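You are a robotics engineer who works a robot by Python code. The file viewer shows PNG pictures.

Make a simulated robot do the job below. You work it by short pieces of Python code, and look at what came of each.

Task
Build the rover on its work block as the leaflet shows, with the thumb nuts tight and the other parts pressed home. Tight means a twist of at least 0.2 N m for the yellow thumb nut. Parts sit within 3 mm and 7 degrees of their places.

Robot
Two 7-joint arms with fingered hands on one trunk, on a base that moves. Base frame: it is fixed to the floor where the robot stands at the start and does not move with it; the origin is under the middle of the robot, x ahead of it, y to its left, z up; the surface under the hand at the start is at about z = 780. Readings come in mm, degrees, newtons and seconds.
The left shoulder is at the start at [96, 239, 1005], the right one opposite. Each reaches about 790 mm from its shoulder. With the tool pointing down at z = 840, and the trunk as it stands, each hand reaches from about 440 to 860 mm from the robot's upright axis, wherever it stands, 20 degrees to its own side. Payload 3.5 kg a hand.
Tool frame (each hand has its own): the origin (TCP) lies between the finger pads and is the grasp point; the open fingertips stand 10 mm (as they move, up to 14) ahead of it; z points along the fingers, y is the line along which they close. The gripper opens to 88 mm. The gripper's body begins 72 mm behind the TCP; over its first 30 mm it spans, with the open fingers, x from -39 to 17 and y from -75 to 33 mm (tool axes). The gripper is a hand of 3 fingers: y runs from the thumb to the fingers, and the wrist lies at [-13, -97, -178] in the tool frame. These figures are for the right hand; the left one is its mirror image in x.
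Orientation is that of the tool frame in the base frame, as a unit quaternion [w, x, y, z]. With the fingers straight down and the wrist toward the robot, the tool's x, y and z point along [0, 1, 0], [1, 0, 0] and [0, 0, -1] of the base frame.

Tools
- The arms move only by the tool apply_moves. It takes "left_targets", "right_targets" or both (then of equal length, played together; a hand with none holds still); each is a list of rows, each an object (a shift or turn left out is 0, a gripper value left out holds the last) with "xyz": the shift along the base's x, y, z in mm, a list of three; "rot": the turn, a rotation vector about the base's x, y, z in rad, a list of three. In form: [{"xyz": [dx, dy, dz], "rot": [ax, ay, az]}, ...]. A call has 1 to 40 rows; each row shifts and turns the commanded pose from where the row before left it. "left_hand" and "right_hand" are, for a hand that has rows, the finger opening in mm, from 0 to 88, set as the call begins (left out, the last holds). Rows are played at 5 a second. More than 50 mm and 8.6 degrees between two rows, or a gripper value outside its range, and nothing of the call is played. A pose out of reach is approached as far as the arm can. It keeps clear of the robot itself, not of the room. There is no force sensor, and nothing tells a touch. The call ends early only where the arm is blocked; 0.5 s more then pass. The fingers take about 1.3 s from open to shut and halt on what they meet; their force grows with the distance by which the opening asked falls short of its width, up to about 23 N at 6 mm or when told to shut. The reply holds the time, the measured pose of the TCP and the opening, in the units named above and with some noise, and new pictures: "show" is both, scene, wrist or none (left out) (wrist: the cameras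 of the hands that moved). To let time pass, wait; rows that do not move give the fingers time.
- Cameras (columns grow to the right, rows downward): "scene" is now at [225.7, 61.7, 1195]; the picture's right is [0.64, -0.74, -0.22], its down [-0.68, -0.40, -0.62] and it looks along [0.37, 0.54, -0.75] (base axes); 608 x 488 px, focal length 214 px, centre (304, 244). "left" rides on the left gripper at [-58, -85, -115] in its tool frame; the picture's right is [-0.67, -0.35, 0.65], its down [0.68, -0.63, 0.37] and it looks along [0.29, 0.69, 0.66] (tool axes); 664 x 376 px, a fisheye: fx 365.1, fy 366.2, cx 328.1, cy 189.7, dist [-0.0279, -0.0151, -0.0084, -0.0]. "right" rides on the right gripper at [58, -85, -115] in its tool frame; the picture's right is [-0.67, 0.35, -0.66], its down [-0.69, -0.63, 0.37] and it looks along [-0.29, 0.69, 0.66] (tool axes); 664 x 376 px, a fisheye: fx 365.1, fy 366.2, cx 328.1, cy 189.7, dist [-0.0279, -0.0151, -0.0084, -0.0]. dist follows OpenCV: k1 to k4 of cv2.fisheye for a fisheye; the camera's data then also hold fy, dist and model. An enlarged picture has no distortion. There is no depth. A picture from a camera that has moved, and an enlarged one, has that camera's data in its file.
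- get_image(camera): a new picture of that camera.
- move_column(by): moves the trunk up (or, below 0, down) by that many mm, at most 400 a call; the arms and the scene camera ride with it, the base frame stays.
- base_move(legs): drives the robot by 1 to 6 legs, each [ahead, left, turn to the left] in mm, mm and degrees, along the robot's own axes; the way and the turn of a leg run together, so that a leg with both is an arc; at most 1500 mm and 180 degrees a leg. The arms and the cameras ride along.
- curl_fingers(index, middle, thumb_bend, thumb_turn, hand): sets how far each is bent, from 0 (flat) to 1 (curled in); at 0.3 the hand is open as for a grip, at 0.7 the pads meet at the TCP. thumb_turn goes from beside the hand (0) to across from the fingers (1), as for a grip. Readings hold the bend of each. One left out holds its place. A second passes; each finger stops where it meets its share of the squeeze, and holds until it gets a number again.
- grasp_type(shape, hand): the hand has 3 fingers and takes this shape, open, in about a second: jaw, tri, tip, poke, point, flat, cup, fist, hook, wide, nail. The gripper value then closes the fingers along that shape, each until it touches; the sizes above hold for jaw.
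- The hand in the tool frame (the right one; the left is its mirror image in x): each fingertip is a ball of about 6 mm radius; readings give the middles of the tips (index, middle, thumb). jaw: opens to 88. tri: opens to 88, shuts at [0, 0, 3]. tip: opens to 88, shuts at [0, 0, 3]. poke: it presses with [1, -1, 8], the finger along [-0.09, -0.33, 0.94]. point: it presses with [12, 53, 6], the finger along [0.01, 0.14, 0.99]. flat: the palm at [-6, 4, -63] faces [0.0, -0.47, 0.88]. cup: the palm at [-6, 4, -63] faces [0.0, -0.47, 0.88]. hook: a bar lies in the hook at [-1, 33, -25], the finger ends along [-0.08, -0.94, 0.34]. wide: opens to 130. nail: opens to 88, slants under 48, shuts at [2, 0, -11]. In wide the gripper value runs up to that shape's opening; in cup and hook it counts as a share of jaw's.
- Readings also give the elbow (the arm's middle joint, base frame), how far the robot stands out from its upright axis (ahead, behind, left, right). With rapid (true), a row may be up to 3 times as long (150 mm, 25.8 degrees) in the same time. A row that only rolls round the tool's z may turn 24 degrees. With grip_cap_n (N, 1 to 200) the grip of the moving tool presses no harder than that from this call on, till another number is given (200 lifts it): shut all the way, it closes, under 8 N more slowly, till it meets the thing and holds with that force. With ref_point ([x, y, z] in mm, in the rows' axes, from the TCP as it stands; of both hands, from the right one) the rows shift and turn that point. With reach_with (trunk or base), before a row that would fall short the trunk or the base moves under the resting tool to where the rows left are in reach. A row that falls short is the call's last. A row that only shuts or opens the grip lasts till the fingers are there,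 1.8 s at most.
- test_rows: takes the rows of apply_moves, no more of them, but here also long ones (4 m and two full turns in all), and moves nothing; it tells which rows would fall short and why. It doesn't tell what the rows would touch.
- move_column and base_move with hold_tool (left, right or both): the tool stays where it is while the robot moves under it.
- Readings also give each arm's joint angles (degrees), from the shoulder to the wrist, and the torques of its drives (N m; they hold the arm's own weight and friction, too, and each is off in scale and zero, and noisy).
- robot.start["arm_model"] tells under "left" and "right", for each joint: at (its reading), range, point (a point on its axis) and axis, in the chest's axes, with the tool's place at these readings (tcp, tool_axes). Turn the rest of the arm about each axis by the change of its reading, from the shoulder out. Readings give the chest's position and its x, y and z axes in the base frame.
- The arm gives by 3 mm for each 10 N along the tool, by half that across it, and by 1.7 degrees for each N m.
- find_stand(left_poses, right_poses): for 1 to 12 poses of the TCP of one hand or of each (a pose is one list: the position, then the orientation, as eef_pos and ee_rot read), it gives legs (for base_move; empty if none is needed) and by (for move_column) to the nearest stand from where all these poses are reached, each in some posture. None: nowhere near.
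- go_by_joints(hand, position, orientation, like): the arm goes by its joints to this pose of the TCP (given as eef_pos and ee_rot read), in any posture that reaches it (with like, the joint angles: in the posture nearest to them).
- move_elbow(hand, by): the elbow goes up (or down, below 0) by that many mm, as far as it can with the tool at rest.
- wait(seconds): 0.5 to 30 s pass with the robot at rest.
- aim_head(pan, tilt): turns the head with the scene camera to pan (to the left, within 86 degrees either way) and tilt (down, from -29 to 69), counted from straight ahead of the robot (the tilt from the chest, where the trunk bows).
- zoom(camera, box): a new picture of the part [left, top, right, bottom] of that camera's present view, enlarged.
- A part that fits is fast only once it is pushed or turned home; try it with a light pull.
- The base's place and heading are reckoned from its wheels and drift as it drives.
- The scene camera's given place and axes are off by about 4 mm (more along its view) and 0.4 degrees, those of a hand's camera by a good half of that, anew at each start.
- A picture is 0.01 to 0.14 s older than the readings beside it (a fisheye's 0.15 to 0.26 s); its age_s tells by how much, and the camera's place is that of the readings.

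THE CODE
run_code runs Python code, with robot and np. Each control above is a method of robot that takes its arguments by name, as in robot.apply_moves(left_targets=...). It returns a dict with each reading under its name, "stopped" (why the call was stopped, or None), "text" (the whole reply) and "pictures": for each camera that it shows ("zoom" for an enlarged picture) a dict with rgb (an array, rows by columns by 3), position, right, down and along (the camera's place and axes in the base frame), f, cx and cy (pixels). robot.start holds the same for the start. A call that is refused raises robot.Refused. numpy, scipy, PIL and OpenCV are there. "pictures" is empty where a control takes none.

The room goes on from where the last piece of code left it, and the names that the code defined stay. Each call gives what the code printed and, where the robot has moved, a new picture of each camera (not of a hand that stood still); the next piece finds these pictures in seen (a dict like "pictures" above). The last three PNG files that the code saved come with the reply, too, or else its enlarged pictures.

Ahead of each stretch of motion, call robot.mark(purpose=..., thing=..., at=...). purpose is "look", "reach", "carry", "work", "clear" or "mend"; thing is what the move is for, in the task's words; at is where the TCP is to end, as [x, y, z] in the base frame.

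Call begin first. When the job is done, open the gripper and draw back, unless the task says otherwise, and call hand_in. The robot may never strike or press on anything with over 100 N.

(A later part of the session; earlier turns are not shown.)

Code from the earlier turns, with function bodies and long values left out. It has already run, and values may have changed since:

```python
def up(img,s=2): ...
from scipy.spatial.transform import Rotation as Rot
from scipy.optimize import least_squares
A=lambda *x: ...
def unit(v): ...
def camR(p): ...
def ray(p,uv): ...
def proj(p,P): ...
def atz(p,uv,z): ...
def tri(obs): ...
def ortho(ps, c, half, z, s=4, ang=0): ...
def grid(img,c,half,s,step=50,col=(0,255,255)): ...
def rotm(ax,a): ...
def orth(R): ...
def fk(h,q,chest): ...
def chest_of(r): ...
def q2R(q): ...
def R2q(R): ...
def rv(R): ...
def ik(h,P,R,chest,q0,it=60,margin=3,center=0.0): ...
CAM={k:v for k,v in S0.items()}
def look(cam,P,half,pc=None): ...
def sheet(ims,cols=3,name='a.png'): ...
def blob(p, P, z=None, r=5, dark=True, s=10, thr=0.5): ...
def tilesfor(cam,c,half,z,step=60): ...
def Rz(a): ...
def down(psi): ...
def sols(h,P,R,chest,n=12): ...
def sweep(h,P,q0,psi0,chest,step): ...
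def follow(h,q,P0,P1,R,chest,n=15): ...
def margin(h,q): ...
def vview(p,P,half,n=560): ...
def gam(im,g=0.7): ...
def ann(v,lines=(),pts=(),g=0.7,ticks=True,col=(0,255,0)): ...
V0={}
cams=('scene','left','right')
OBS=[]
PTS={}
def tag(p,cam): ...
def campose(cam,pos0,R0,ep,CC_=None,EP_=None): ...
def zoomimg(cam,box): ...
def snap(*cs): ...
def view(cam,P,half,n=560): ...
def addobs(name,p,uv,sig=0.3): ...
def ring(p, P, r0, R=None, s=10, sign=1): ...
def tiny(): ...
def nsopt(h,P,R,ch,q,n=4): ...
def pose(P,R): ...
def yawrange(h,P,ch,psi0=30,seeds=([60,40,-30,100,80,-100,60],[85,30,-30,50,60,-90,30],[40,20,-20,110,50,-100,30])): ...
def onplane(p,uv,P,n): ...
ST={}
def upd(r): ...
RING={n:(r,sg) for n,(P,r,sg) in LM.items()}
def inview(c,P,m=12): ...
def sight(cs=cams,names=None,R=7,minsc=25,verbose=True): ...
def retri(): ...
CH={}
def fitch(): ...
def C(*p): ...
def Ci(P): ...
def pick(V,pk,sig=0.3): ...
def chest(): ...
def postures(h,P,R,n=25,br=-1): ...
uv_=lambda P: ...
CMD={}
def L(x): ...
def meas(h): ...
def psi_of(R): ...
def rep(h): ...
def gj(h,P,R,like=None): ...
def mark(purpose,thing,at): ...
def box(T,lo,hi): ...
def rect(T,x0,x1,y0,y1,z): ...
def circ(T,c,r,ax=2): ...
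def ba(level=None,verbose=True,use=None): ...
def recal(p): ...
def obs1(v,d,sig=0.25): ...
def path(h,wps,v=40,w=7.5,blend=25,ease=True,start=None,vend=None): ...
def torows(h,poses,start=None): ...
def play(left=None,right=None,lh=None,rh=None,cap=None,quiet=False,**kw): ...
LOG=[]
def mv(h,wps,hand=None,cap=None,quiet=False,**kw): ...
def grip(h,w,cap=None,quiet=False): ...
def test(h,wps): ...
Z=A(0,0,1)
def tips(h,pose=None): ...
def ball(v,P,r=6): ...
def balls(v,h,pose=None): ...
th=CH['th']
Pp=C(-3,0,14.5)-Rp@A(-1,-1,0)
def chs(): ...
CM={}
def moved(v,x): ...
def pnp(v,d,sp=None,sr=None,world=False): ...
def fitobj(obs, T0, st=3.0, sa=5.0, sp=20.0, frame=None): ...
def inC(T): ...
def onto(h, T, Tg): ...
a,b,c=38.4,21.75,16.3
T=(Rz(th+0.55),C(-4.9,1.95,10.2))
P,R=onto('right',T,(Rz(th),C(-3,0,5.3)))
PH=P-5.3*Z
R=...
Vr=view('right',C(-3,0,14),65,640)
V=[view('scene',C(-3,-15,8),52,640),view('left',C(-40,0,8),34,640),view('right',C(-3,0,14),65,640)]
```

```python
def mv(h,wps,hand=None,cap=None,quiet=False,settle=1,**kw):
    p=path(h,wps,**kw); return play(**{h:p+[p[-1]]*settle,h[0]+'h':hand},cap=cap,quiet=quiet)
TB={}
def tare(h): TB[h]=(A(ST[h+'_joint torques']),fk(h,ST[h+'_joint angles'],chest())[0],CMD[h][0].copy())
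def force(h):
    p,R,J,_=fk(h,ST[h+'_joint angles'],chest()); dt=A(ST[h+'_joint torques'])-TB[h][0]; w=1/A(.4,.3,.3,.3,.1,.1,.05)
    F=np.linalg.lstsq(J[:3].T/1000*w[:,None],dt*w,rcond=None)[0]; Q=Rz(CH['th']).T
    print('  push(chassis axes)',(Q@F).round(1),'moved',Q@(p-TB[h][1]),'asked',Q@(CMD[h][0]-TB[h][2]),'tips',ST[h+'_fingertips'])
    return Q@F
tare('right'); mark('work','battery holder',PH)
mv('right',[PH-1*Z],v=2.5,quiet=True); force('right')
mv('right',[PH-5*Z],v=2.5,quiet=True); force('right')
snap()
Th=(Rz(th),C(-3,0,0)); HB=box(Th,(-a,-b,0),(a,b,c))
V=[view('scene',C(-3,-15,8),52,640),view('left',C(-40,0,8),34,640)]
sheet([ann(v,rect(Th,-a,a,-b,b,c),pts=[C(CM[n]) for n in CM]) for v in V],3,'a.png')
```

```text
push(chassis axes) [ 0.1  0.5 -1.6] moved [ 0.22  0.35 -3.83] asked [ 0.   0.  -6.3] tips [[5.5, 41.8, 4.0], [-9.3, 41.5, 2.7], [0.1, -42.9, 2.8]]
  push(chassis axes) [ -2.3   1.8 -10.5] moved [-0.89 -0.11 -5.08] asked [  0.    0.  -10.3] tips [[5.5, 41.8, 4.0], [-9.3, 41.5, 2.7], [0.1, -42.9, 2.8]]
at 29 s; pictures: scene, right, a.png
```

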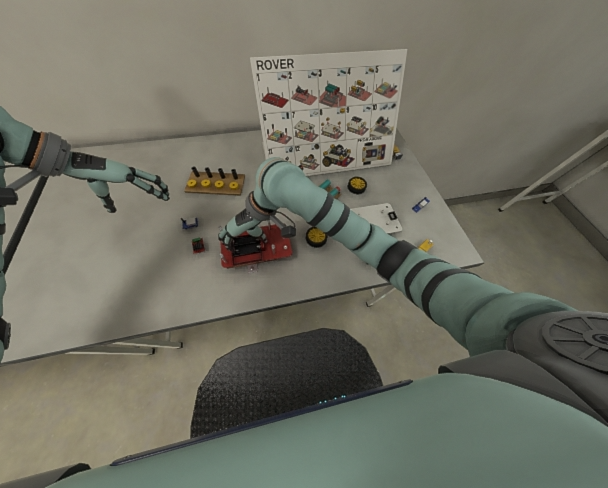

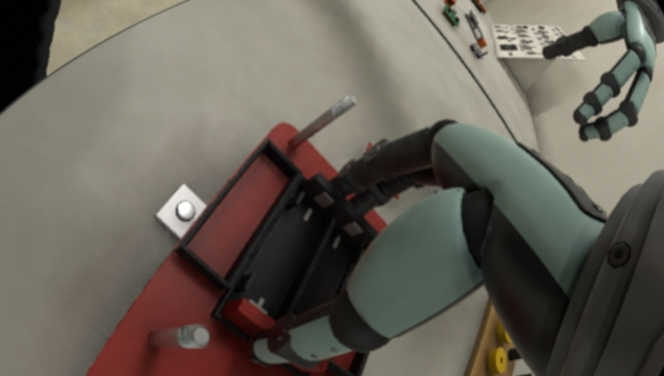

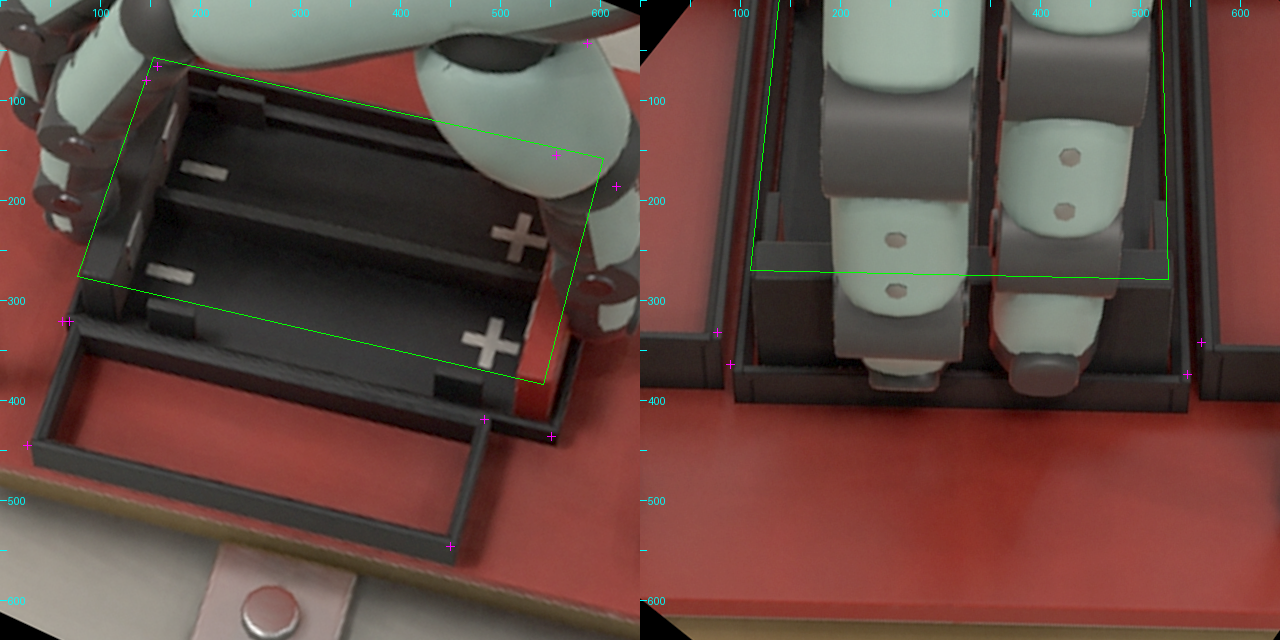

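```python
mv('right',[PH-8*Z],v=2.5,quiet=True); force('right')
mv('right',[PH+2.5*Z],v=4,quiet=True,settle=2); force('right')
snap()
V=[view('scene',C(-3,-15,8),52,640),view('left',C(-40,0,8),34,640)]
sheet([ann(v,rect(Th,-a,a,-b,b,c),pts=[C(CM[n]) for n in CM]) for v in V],3,'a.png')
```

```text
push(chassis axes) [  1.3   0.4 -16.6] moved [-1.02 -0.26 -5.13] asked [  0.    0.  -13.3] tips [[5.6, 41.8, 3.3], [-9.3, 41.5, 2.7], [0.1, -42.9, 2.8]]
  push(chassis axes) [-1.1  0.4  1.4] moved [ 0.5  -0.58 -1.85] asked [ 0.   0.  -2.8] tips [[5.0, 42.1, 4.1], [-9.3, 41.5, 2.7], [0.1, -42.9, 2.8]]
at 31 s; pictures: scene, a.png
```

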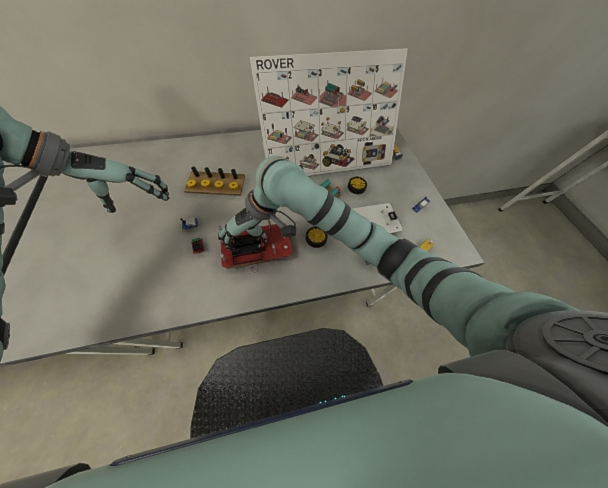

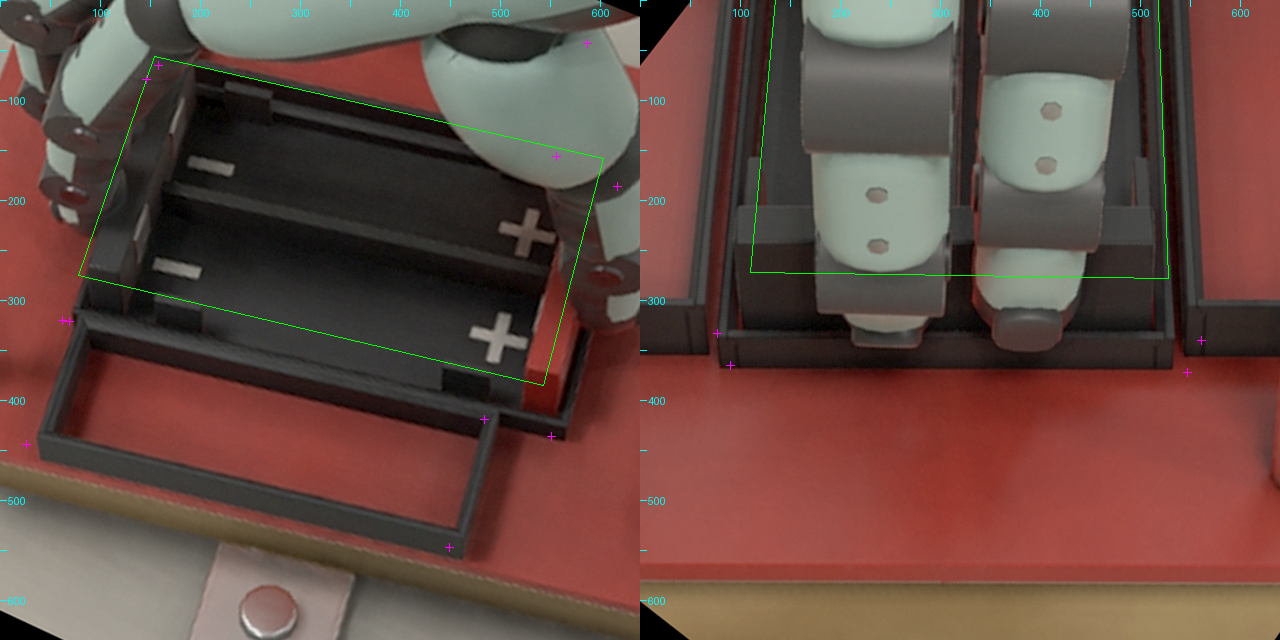

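```python
mv('right',[PH-1.5*Z],v=2.5,quiet=True); force('right')
mark('clear','battery holder',PH+70*Z)
grip('right',86,quiet=True)
cA=atz(V0['cells','left'] if recal(V0['cells','left']) else 0,(130,190),800); print(cA)
mv('right',[PH+60*Z,(A(420,500,910),down(75))])
snap()
Vc=[view(c,C(10,0,15),95,800) for c in ('scene','left')]
sheet([ann(v,rect(Th,-a,a,-b,b,c),pts=[C(CM[n]) for n in CM]) for v in Vc],3,'a.png')
Vb=[view(c,(515,430,795),55) for c in cams]
sheet([ann(v) for v in Vb],3,'b.png')
```

```text
push(chassis axes) [-2.9  0.6 -4.9] moved [ 0.44 -0.08 -4.  ] asked [ 0.   0.  -6.8] tips [[5.0, 42.1, 4.1], [-9.3, 41.5, 2.7], [0.1, -42.9, 2.8]]
[528.72 461.58 800.  ]
right t 39.5 at [421.2 500.9 909.2] err [ 1.2  0.9 -0.8] rot [0.14 0.21 0.18] w 80.7 q [  48   35  -18  110   94 -107   28] elb [294. 185. 938.] trunk -197.0
at 39 s; pictures: scene, right, a.png, b.png
```

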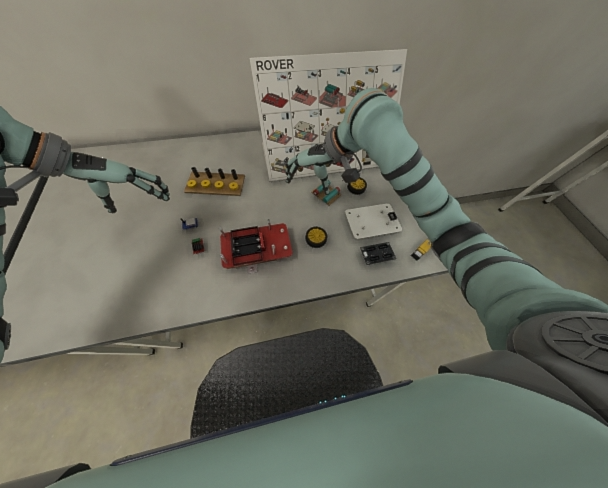

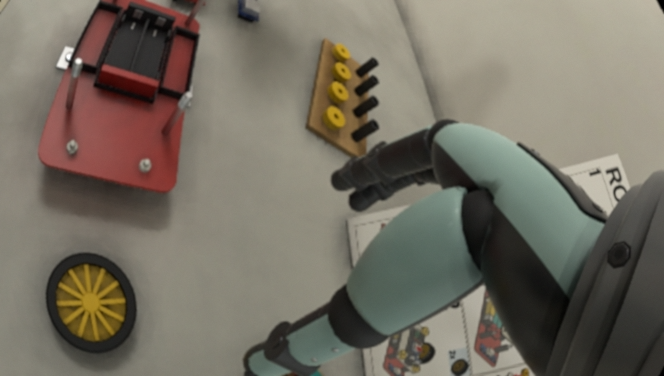

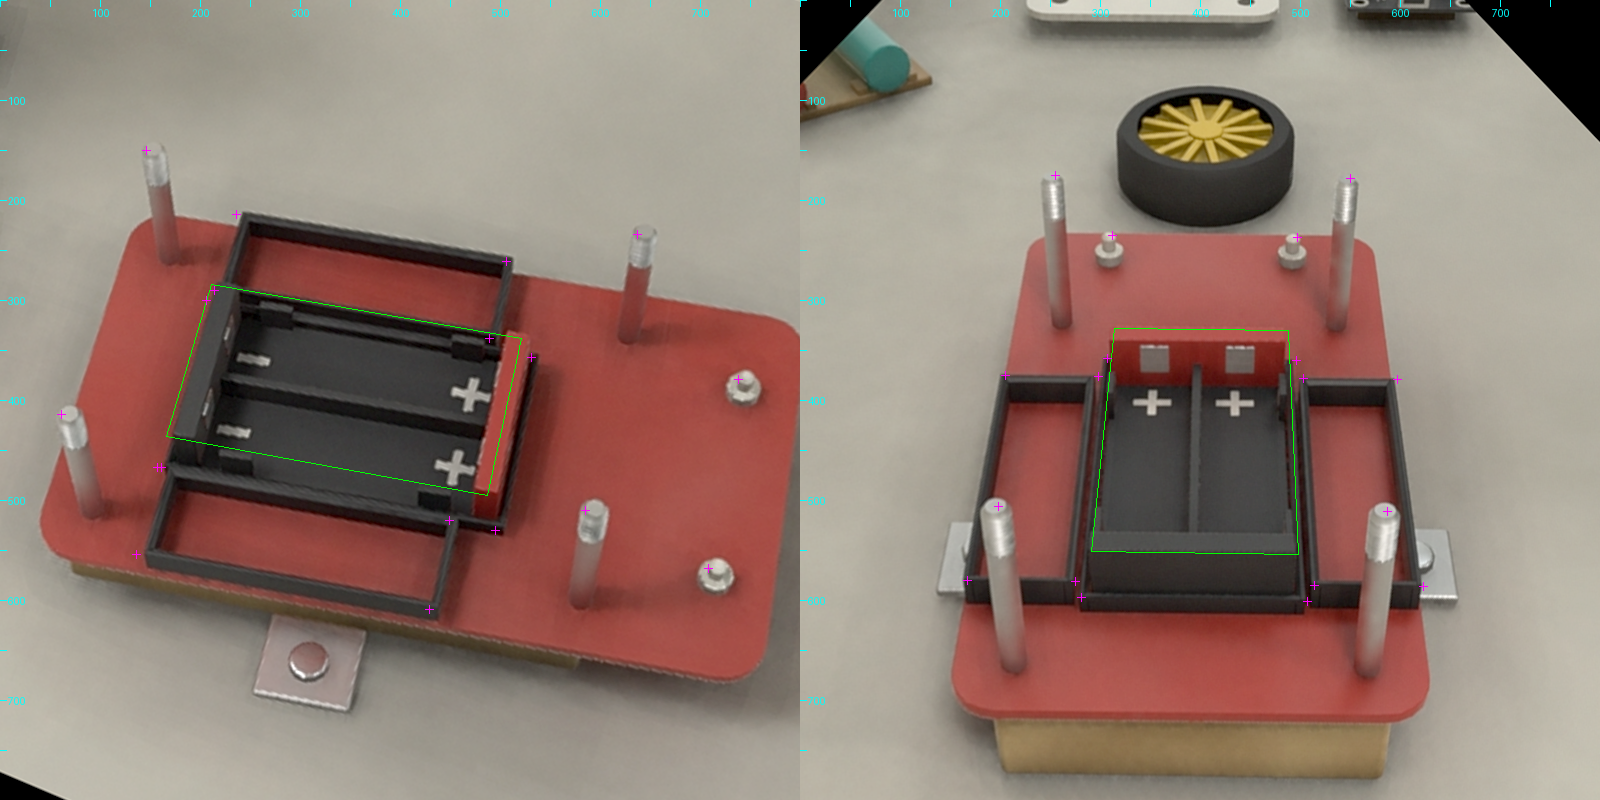

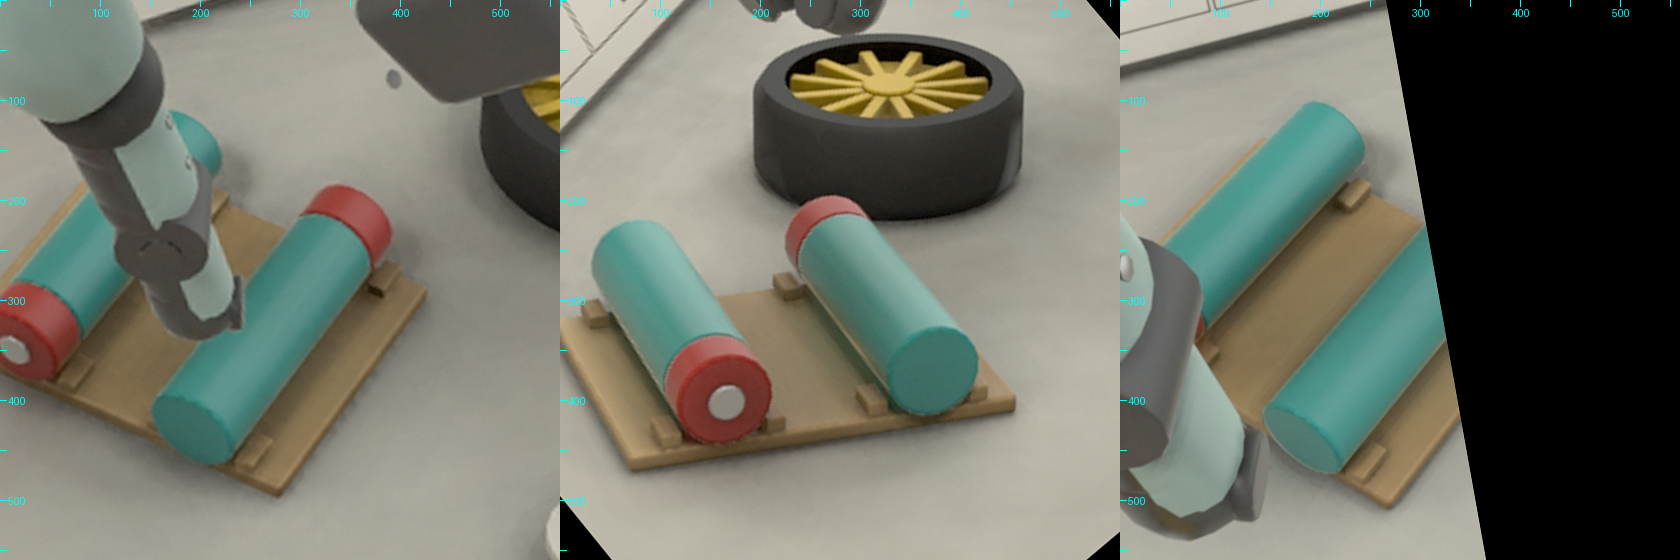

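```python
print(ST['right_fingertips'],ST['right_bend'],[ (r['t'],r['right_gripper_width']) for r in LOG[-4:]])
Vr=view('right',C(30,0,0),110,800)
for u in [(70,572),(580,668)]: print(Ci(atz(Vc[0],u,783)))
for u in [(203,775),(585,779)]: print(Ci(atz(Vc[1],u,783)))
o=ortho(view('scene',C(15,0,0),110,1000),C(15,0,0),(100,62),CH['o'][2],4,CH['th'])
sheet([ann(Vr),gam(o)],2,'a.png')
```

```text
[[5.5, 49.3, 2.8], [-10.8, 47.7, 2.6], [-0.2, -48.9, 2.7]] [0.31, 0.31, 0.34, 0.97] [(30.6, 73.1), (31.3, 73.0), (36.5, 80.7), (39.5, 80.7)]
[-65.38 -40.31 -28.43]
[ 62.97 -40.07 -28.43]
[-65.92  41.53 -28.43]
[-65.41 -41.63 -28.43]
at 39 s; pictures: a.png
```

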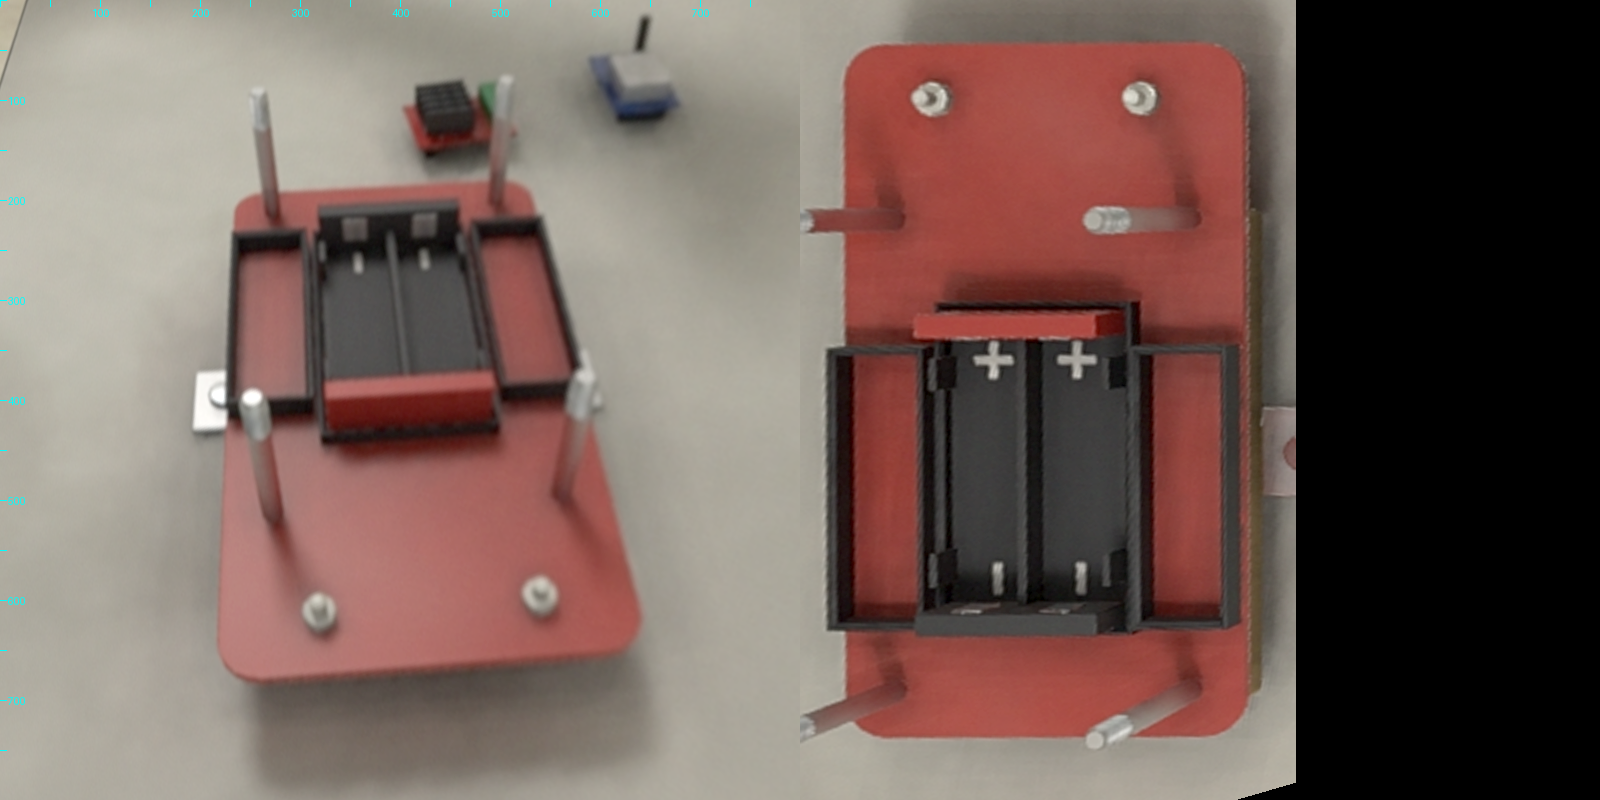

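```python
from scipy.ndimage import map_coordinates, gaussian_filter
def chfit(v,d):
    X=A([CM[n] for n in d]); U=A(list(d.values())); o=CH['o'].copy(); t=CH['th']
    s=least_squares(lambda x:(proj(v,X@Rz(t+x[2]).T+o+A(x[0],x[1],0))-U).ravel(),np.zeros(3))
    CH['o']=o+A(s.x[0],s.x[1],0); CH['th']=t+s.x[2]; print('chassis',CH,np.abs(s.fun).max())
chfit(Vc[0],dict(sRL=(154,149),sRR=(70,412),sFL=(645,232),sFR=(595,507),pL=(746,377),pR=(719,566),mLfo=(513,259),mLro=(243,211),mRro=(144,552),mRfo=(437,606),hFL=(539,355),hFR=(504,528)))
Wl=pnp(Vc[1],dict(sFL=(252,180),sFR=(547,183),sRL=(195,505),sRR=(584,511),pL=(309,236),pR=(493,238),mLfo=(202,375),mRfo=(595,379),hRL=(279,597),hRR=(505,600)))
def rrect(x0,x1,y0,y1,r,step=3.):
    P=[];N=[]
    for (a,b,n) in [((x0+r,y0),(x1-r,y0),(0,-1)),((x1,y0+r),(x1,y1-r),(1,0)),((x1-r,y1),(x0+r,y1),(0,1)),((x0,y1-r),(x0,y0+r),(-1,0))]:
        k=max(2,int(np.hypot(a[0]-b[0],a[1]-b[1])/step))
        for t in (np.arange(k)+.5)/k: P.append(A(a)*(1-t)+A(b)*t); N.append(A(n))
    if r>2:
        for c_,a0 in [((x1-r,y0+r),-90),((x1-r,y1-r),0),((x0+r,y1-r),90),((x0+r,y0+r),180)]:
            for a in np.radians(a0+A(15,35,55,75)): n=A(np.cos(a),np.sin(a)); P.append(A(c_)+r*n); N.append(n)
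    return A(P),A(N)
def silh(v,T,PN,z0,z1):
    R,t=T; P,N=PN; cam=R.T@(v['position']-t); face=((cam[:2]-P)*N).sum(1)>0
    X=np.c_[P,np.where(face,z0,z1)]; return X,np.c_[-N[:,1],N[:,0],0*N[:,0]],np.c_[N,0*N[:,0]]
def chan(v,kind):
    im=v['rgb'].astype(np.float32)
    if kind=='red': c=np.clip((im[...,0]-im[...,1])/(im.sum(2)/3+25)*150,0,110)
    elif kind=='lum': c=im.mean(2)
    elif kind=='yel': c=np.clip((im[...,1]-im[...,2])/(im.sum(2)/3+25)*150,15,110)
    elif kind=='blue': c=np.clip((im[...,2]-im[...,0])/(im.sum(2)/3+25)*150,-5,70)
    elif kind=='teal': c=np.clip((im[...,1]-im[...,0])/(im.sum(2)/3+25)*150,30,100)
    return gaussian_filter(c,1.0)
def edges(v,img,Xw,Tw,Nw,sign,rng_,ming):
    u=proj(v,Xw); t=proj(v,Xw+Tw*.2)-u; t/=np.linalg.norm(t,axis=1,keepdims=True)+1e-9; n=np.c_[-t[:,1],t[:,0]]
    n*=np.sign(((proj(v,Xw+Nw*.2)-u)*n).sum(1))[:,None]
    s=np.arange(-rng_-1,rng_+1.01,.5); pr=0
    for k in (-2,0,2):
        q=u[:,None]+s[None,:,None]*n[:,None]+k*t[:,None]-.5; pr=pr+map_coordinates(img,[q[...,1],q[...,0]],order=1,mode='nearest')/3
    g=sign*(pr[:,:-4]-pr[:,4:])/2; s=s[2:-2]
    if sign==0: g=np.abs(pr[:,:-4]-pr[:,4:])/2
    j=np.clip((g*np.exp(-(s/rng_)**2/2)).argmax(1),1,len(s)-2); i=np.arange(len(u)); a,b,c=g[i,j-1],g[i,j],g[i,j+1]
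    d=s[j]+.25*np.clip((a-c)/(a-2*b+c-1e-9),-2,2); H,W=img.shape
    ok=(b>ming)&(b>=a)&(b>=c)&(u.min(1)>5)&(u[:,0]<W-5)&(u[:,1]<H-5)
    return u+d[:,None]*n,n,ok
PLATE=[-70.6,102.6,-50,50,10.]
def chmodel(v,T):
    M=[silh(v,T,rrect(*PLATE),-3,0)+('red',1,6)]
    if STAGE<7:
        for y0,y1 in((25.6,48.9),(-48.9,-25.6)): M.append(silh(v,T,rrect(-42.2,27.2,y0,y1,1),0,7.6)+('red',-1,6))
        M.append(silh(v,T,rrect(-44,38.05,-24.25,24.25,1),0,4.55)+('red',-1,6))
    return M
STAGE=2
def track(v,model,T,mode,ranges=(22,10,5,3),show=None,sp=None,sr=None,st=3.,quiet=False):
    # mode 'cam': correct the view; 'xyt' or 'free': correct the thing
    imgs={}; x=np.zeros(6); sp=sp or 2.0; sr=sr or 0.3
    def cur(x):
        if mode=='cam': return moved(v,x),T
        return v,(Rot.from_rotvec(np.radians(x[3:])).as_matrix()@T[0],T[1]+x[:3])
    pri={'cam':A(sp,sp,sp,sr,sr,sr),'xyt':A(20,20,.001,.001,.001,10),'free':A(20,20,5,st,st,10)}[mode]
    for rg in ranges:
        w,(R,t)=cur(x); Xs=[];Us=[];Ns=[]
        for X,Tn,N,kind,sign,ming in model(w,(R,t)):
            if kind not in imgs: imgs[kind]=chan(v,kind)
            u,n,ok=edges(w,imgs[kind],X@R.T+t,Tn@R.T,N@R.T,sign,rg,ming); Xs.append(X[ok]);Us.append(u[ok]);Ns.append(n[ok])
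        X,U,N=np.vstack(Xs),np.vstack(Us),np.vstack(Ns); c=max(.8,rg/5)
        def res(x): w,(R,t)=cur(x); return ((proj(w,X@R.T+t)-U)*N).sum(1)
        def f(x): r=res(x); return np.r_[r/(1+(r/c)**2)**.4/1.5,x/pri]
        x=least_squares(f,x,x_scale=np.minimum(pri,1)).x
    r=res(x); w,T2=cur(x); w=dict(w); w['E']=U[np.abs(r)<1.5]
    if not quiet: print('track',v['cam'],mode,x,'in',(np.abs(r)<1.5).sum(),'/',len(r),'rms',np.sqrt((r[np.abs(r)<1.5]**2).mean()).round(2))
    return w,T2
for v in (Vc[0],Wl):
    X,Tn,N=silh(v,chs(),rrect(*PLATE),-3,0); R,t=chs(); u,n,ok=edges(v,chan(v,'red'),X@R.T+t,Tn@R.T,N@R.T,1,8,6)
    off=A([((Ci(atz(v,uu,t[2]+x[2]))-x)@nn) for uu,x,nn in zip(u,X,N)])
    print([(d,np.median(off[ok&(N@A(d)>.99)]).round(2)) for d in ((1,0,0),(-1,0,0),(0,1,0),(0,-1,0))],np.median(off[ok&(np.abs(N).max(1)<.99)]))
for v in (Vc[0],Wl,Vr): track(v,chmodel,chs(),'cam')
pick(Vb,{'cA_nub':[(13,350),(166,402),None],'cB_end':[(193,430),(373,370),(183,438)]})
for k in ('scene','left'): recal(V0['cells',k])
def showO(vs,c,half,z,s=5,ang=0,name='a.png'):
    sheet([grid(gam(ortho(v,c,half,z,s,ang)),c,half,s,10) for v in vs],3,name)
showO([V0['cells','left'],V0['cells','scene'],Vb[0]],(520,445),55,797)
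```

```text
chassis {'th': np.float64(-69.93976401664376), 'o': array([289.12, 628.32, 811.43])} 2.315031522414074
pnp left [ 0.51  0.04  0.08 -0.14 -0.02 -0.04] px [2.8 3.  1.4 1.1 1.1 1.  1.2 2.3 0.6 0.7]
[((1, 0, 0), np.float64(0.16)), ((-1, 0, 0), np.float64(0.23)), ((0, 1, 0), np.float64(-0.37)), ((0, -1, 0), np.float64(-0.45))] -0.20801480646122394
[((1, 0, 0), np.float64(0.21)), ((-1, 0, 0), np.float64(-0.08)), ((0, 1, 0), np.float64(-0.05)), ((0, -1, 0), np.float64(-0.39))] -0.21494588638000514
track scene cam [ 0.04 -0.05 -0.87  0.08  0.06 -0.16] in 102 / 103 rms 0.4
track left cam [ 0.53  0.28 -0.37 -0.03 -0.03 -0.13] in 140 / 143 rms 0.62
track right cam [-1.45  0.49  3.14  0.13  0.13 -0.31] in 58 / 58 rms 0.33
cA_nub [502.14 483.04 794.57] [0.05 0.05]
cB_end [479.94 449.09 793.53] [0.98 0.18 0.88]
at 39 s; pictures: a.png
```

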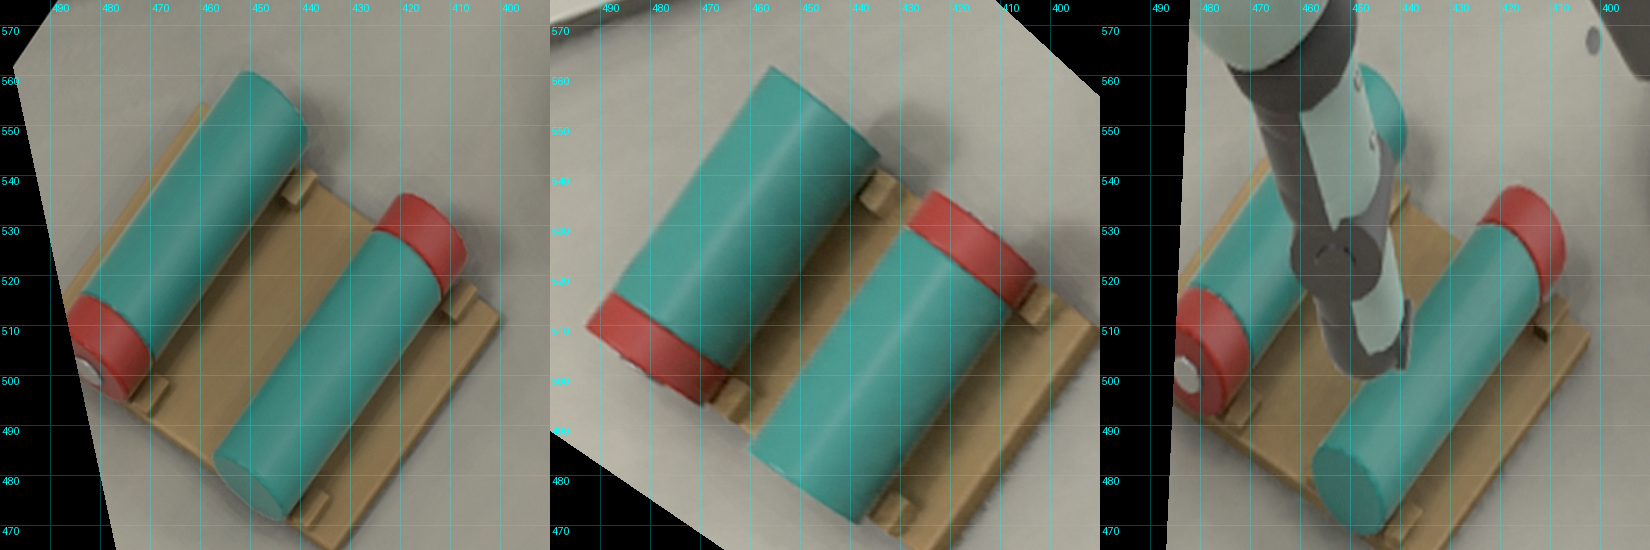

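```python
PLATE[:]=[-70.7,102.8,-49.7,49.7,10.]
OBS[:]=[o for o in OBS if not o['n'].startswith('h2')]
for k in '1234': RING['nut'+k]=(2.4,1)
sight(R=5); CH0=(Ci(PTS['sRL']),PTS['sRL'].copy()); sd=ba(); d=PTS['sRL']-CH0[1]; CH['o']=CH['o']+d; print('world shift',d)
def chtrack(quiet=False):
    v=view('scene',C(15,0,0),105,900); w,T=track(v,chmodel,chs(),'xyt',quiet=quiet); CH['o']=T[1]; CH['th']=np.degrees(rv(T[0])[2]); return w
chtrack(); print(CH)
u=A(np.cos(np.radians(-35.5)),np.sin(np.radians(-35.5)),0); zc=(PTS['cA_nub'][2]+PTS['cB_end'][2])/2
cA=PTS['cA_nub']+32.5*u; cB=PTS['cB_end']+31.5*u; cA[2]=cB[2]=zc; print(cA,cB)
th=CH['th']; RA=down(54.5); GA=cA+5*Z+RA@A(1,0,0)
test('right',[(GA+40*Z,RA),GA,GA+70*Z,(A(400,540,900),down(120)),(C(-3,-10.4,90),down(200)),C(-3,-10.4,15)])
tiny()
```

```text
scene deck_a(0.3,0.1|58) deck_b(0.2,-0.1|64) deck_c(0.1,0.1|66) deck_d(0.1,0.1|65) brd_a(-0.1,0.2|51) brd_b(0.1,0.0|66) brd_c(0.1,0.1|69) brd_d(0.1,0.1|73) nut1(-0.6,-0.6|29) nut2(-0.2,-1.0|26) nut3(-0.2,-1.1|26) nut4(-0.6,-1.1|27)
left deck_c(-0.4,1.8|61) !nut1(-0.2,2.4|13) !nut2(-2.7,-5.0|0) !nut3(-0.4,-2.9|0) nut4(-0.7,2.4|27)
right !nut1(-0.2,-5.0|13) !nut2(0.1,-5.0|17) !nut3(-0.8,-5.0|19) !nut4(-0.9,-5.0|24)
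scene [ 2.51 -1.29  5.48 -0.09  0.05  0.04] +- [0.8  1.03 1.25 0.08 0.07 0.08]
left [ 0.42 -4.31  0.41  0.01  0.09 -0.18] +- [1.03 0.99 1.15 0.09 0.09 0.09]
right [-1.22 -0.22  1.98  0.11 -0.12 -0.03] +- [1.1  1.03 1.1  0.12 0.11 0.12]
EP {0: array([-2.14,  6.17, -0.24]), 1: array([0., 0., 0.])} rms 0.31 shot chi [0.26 0.52 0.55 0.41 0.58 0.35] bad [('mLro', 'left', 2.2), ('mRfi', 'left', 1.5), ('mRro', 'left', 1.2), ('sFR', 'left', 0.9), ('mLfi', 'right', 0.9)]
world shift [ 1.09 -0.43 -0.35]
track scene xyt [-0.13  0.32 -0.   -0.    0.    0.15] in 122 / 122 rms 0.45
{'th': np.float64(-69.79461340498082), 'o': array([290.08, 628.2 , 811.08])}
[528.49 463.63 795.69] [504.73 431.24 795.69]
every row is in reach
at 39 s; pictures: scene, a.png
```

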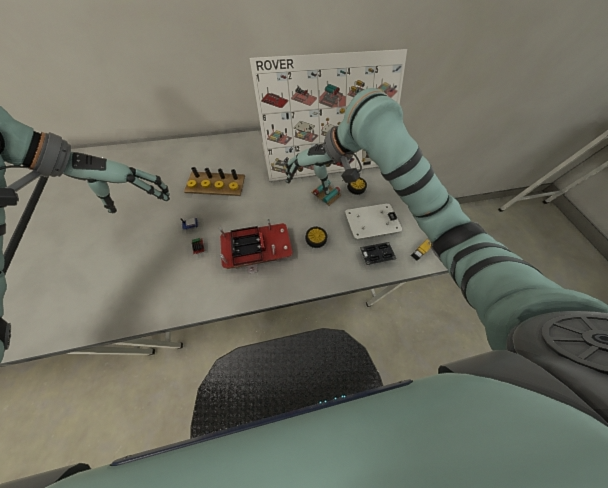

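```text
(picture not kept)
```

```python
sight(['right'],R=10,minsc=12); p0=PTS['sRL'].copy(); sd=ba(); d=PTS['sRL']-p0; CH['o']=CH['o']+d; print('world shift',d); chtrack()
zc=(PTS['cA_nub'][2]+PTS['cB_end'][2])/2
cA=PTS['cA_nub']+32.5*u; cB=PTS['cB_end']+31.5*u; cA[2]=cB[2]=zc; print(cA,cB)
GA=cA+5*Z+RA@A(1,0,0)
mark('reach','first cell',GA)
mv('right',[(GA+60*Z+A(-10,4,0),RA),GA+22*Z],hand=28,cap=12)
snap()
def cell(c,d):
    R=Rz(np.degrees(np.arctan2(d[1],d[0]))); return (R,c)
def cyl(v,T,r,x0,x1,ax=0):
    R,t=T; a=R[:,ax]; n=unit(np.cross(a,t-v['position'])); e=np.eye(3)[ax]
    return circ(T,e*x0,r,ax)+circ(T,e*x1,r,ax)+[[t+a*x0+s*r*n,t+a*x1+s*r*n] for s in (1,-1)]
V=[view(c,cA+8*Z,45,640) for c in cams]
sheet([ann(v,cyl(v,cell(cA,-u),9,-31.5,31.5)+[(l,(255,255,0)) for l in balls(v,'right',meas('right'))]) for v in V],3)
```

```text
right nut1(0.2,-2.8|32) nut2(-0.2,-2.8|33) nut3(-1.2,-2.8|30) nut4(-0.9,-2.9|31)
scene [ 2.25 -1.29  5.46 -0.08  0.06  0.02] +- [0.76 1.03 1.25 0.07 0.07 0.08]
left [ 0.38 -4.09  0.23  0.    0.07 -0.19] +- [1.03 0.97 1.13 0.09 0.09 0.09]
right [-1.27 -0.52  1.6   0.13 -0.09 -0.05] +- [1.09 0.99 1.03 0.11 0.11 0.11]
EP {0: array([-1.98,  6.13, -0.24]), 1: array([0., 0., 0.])} rms 0.31 shot chi [0.29 0.54 0.56 0.44 0.59 0.35] bad [('mLro', 'left', 2.2), ('mRfi', 'left', 1.5), ('mRro', 'left', 1.2), ('mLfi', 'right', 0.9), ('sFR', 'left', 0.9)]
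world shift [ 0.05  0.23 -0.06]
track scene xyt [ 0.07 -0.02 -0.   -0.    0.    0.01] in 114 / 114 rms 0.41
[528.73 463.83 795.66] [505.   431.5  795.66]
right t 41.5 at [529.4 463.6 822.7] err [ 1.48 -0.81  0.04] rot [ 0.03  0.11 -0.03] w 27.0 q [ 44  31 -15  88  72 -90  18] elb [274. 194. 915.] trunk -197.0
at 42 s; pictures: scene, right, a.png
```

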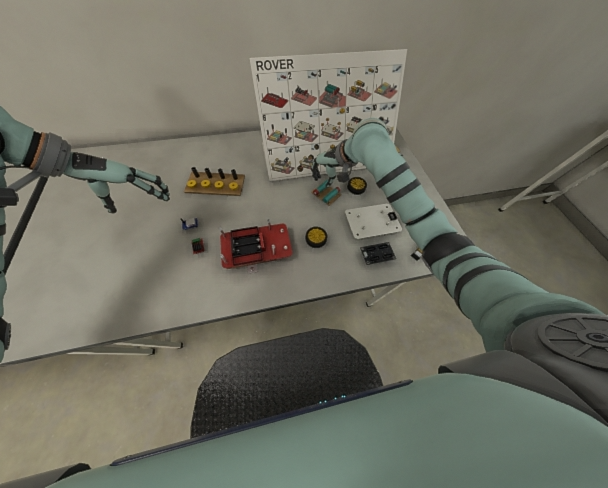

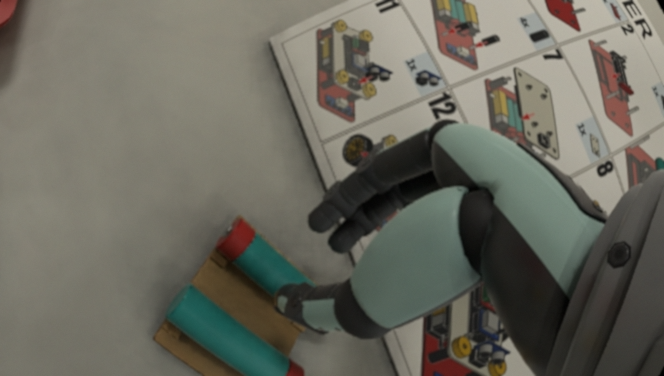

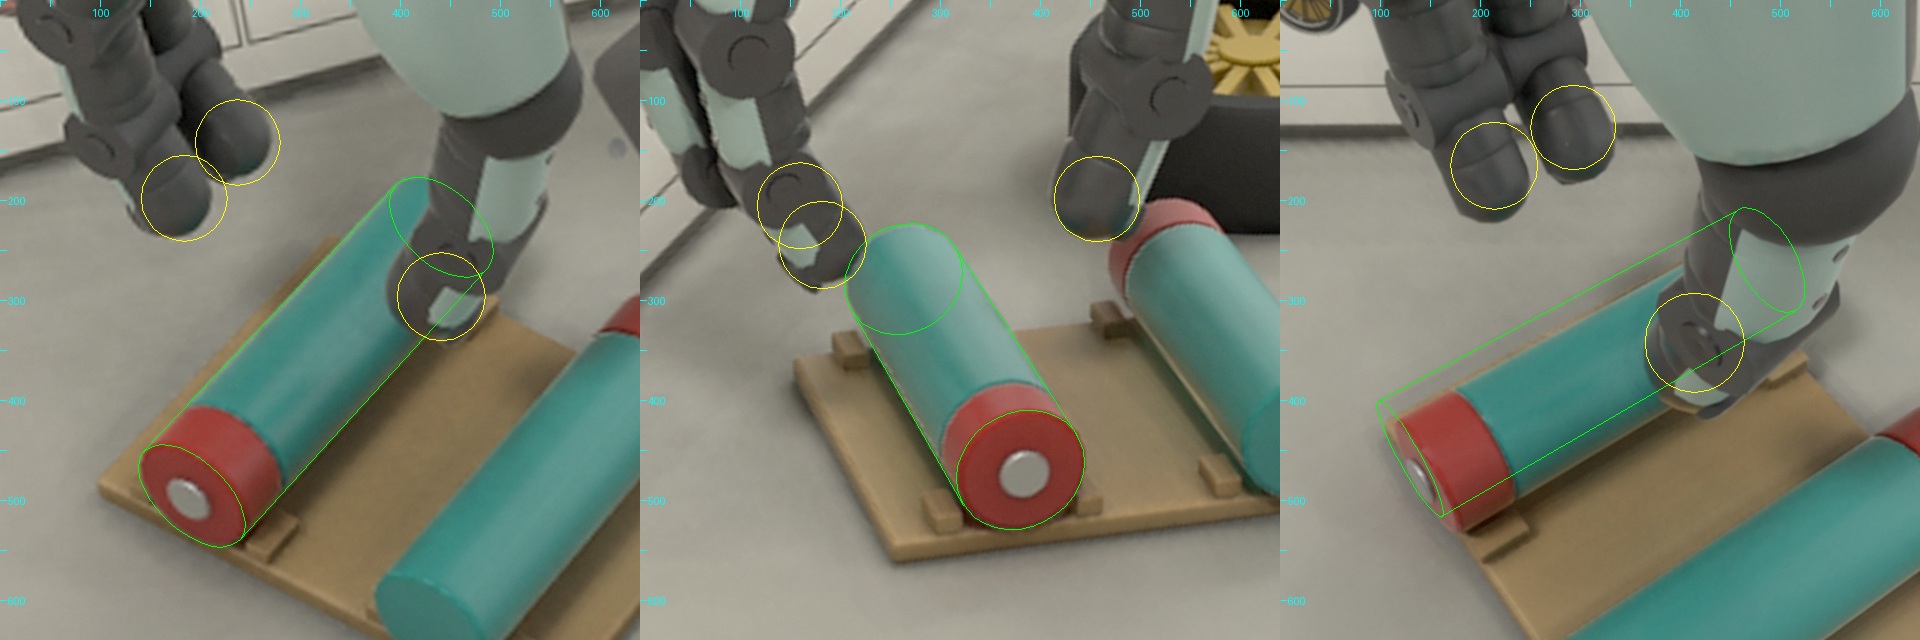

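```python
print(ST['right_fingertips'])
GA=GA-1.0*Z
mv('right',[GA],v=10,settle=0,quiet=True); grip('right',8,cap=12); print(ST['right_fingertips'])
th=CH['th']; Rp=down(th+270); Pp=C(-3,-10.4,10.3+5)+Rp@A(1,0,0)
mark('carry','first cell',Pp)
mv('right',[GA+70*Z,(A(400,540,900),down(120)),(Pp+70*Z,Rp),Pp+13*Z],blend=35)
snap(); chtrack()
def views(P,hf,n=640,cs=cams,show=True):
    out=[]
    for c,h_ in zip(cs,hf if hasattr(hf,'__len__') else [hf]*3):
        v=view(c,P,h_,n)
        if c!='scene':
            big=view(c,C(15,0,0),100,900); w,_=track(big,chmodel,chs(),'cam'); Q=camR(w)@camR(big).T
            R=Q@camR(v); v['position']=w['position']; v['right'],v['down'],v['along']=R.T
        out.append(v)
    return out
Tc=(Rz(th),C(-3,-10.4,10.3+13))
V=views(Tc[1],45)
sheet([ann(v,cyl(v,Tc,9,-31.5,31.5)+[(l,(255,255,0)) for l in rect((Rz(th),C(-3,0,0)),-a,a,-b,b,c)]) for v in V],3)
```

```text
[[4.2, 20.2, 3.5], [-9.0, 20.3, 3.3], [0.5, -20.2, 2.9]]
right t 43.7 at [528.  465.5 799.3] err [ 0.08  1.09 -0.36] rot [ 0.11 -0.03 -0.03] w 14.6 q [ 43  30 -15  86  69 -86  15] elb [269. 195. 909.] trunk -197.0
[[5.2, 12.6, 3.2], [-10.0, 13.2, 3.4], [-0.5, -13.5, 2.6]]
right t 49.8 at [281.7 627.5 839. ] err [ 1.95  0.81 -0.32] rot [ 0.25 -0.04  0.14] w 13.5 q [  81   10  -61   62  150 -136  -60] elb [ 309.  391. 1022.] trunk -197.0
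track scene xyt [ 0.11 -0.2   0.   -0.    0.    0.02] in 104 / 104 rms 0.47
track left cam [ 1.06  1.48 -1.38 -0.06 -0.01 -0.01] in 96 / 96 rms 0.44
track right cam [-0.45  1.91  0.67 -0.11  0.2   0.27] in 78 / 78 rms 0.48
at 50 s; pictures: scene, right, a.png
```

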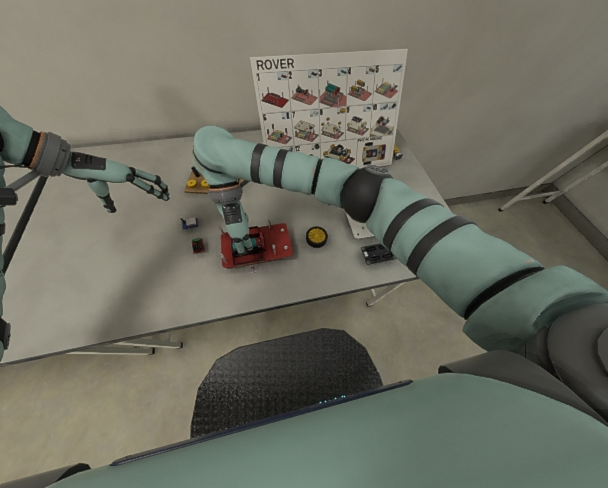

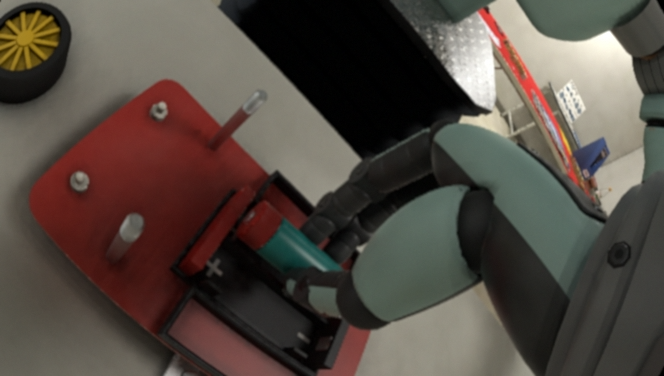

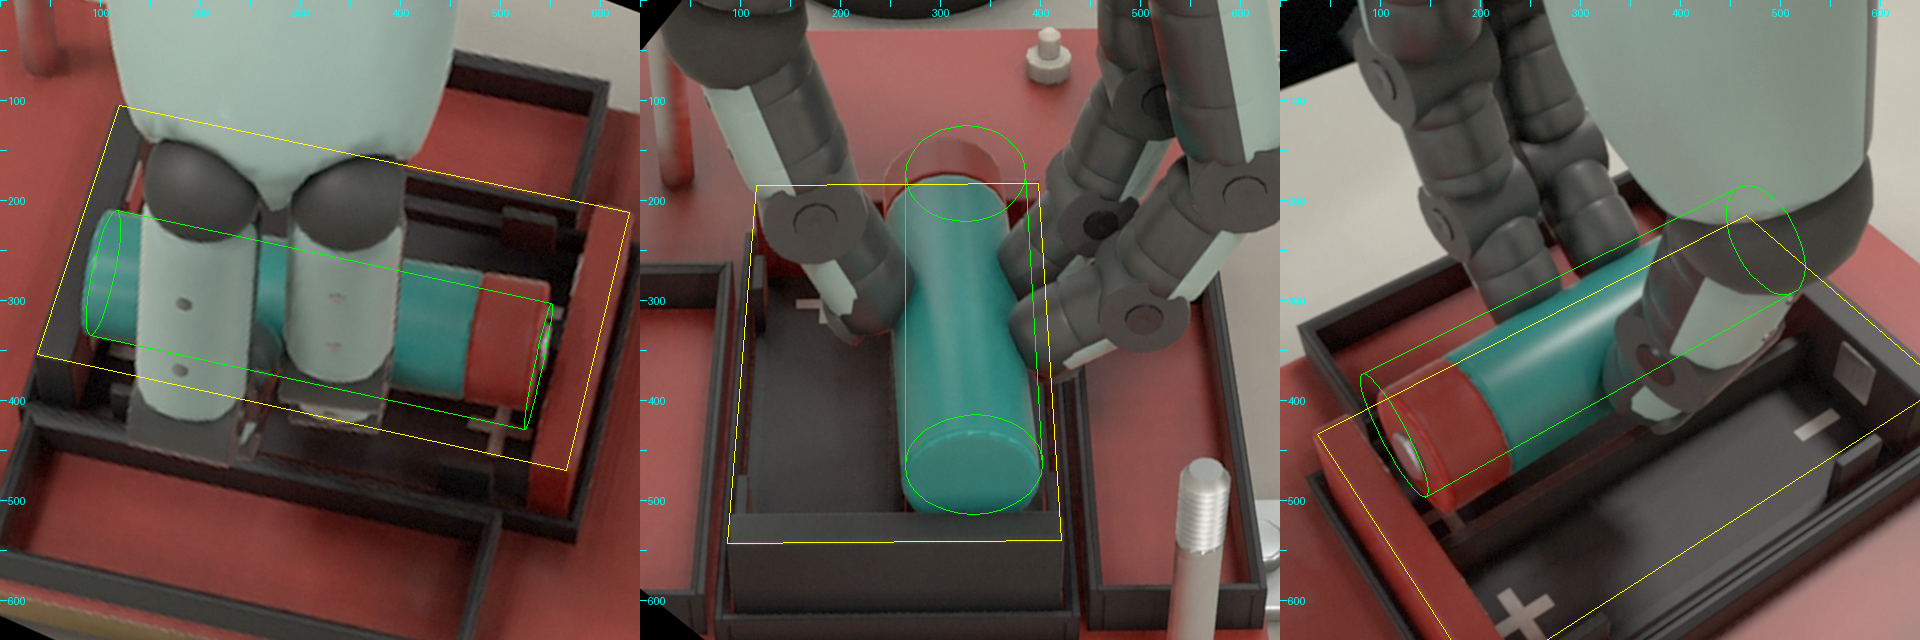

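```python
T=fitobj([(V[0],{(32.5,0,0):(545,347),(-31.5,0,0):(101,272)}),(V[1],{(-31.5,0,0):(330,477),(31.5,0,0):(303,184)}),(V[2],{(32.5,0,0):(125,458)})],Tc)
print(inC(T))
th=CH['th']
P,R=onto('right',T,(Rz(th),C(-3.4,-10.4,10.3+8)))
mv('right',[(P+2*Z,R),P],v=4,w=2)
snap(); Tc=(Rz(th),C(-3.4,-10.4,10.3+8))
V=views(Tc[1],42)
sheet([ann(v,cyl(v,Tc,9,-31.5,31.5)) for v in V],3)
```

```text
fit px [array([1.5, 0.8]), array([0.7, 1.6]), array([1.7])] sd [0.11 0.11 0.16 1.13 2.79 0.19]
(array([-3.8 , -8.31, 22.36]), array([ 0.01, -0.4 ,  2.56]))
right t 50.5 at [280.2 624.6 835.2] err [ 2.36 -1.02 -0.04] rot [ 0.13 -0.22  0.15] w 13.5 q [  79   11  -60   64  148 -134  -59] elb [ 310.  380. 1017.] trunk -197.0
track left cam [-0.13  1.53  2.55  0.28  0.1   0.1 ] in 72 / 79 rms 0.56
track right cam [-0.3  -0.15  3.39 -0.21  0.15  0.31] in 63 / 66 rms 0.42
at 51 s; pictures: scene, right, a.png
```

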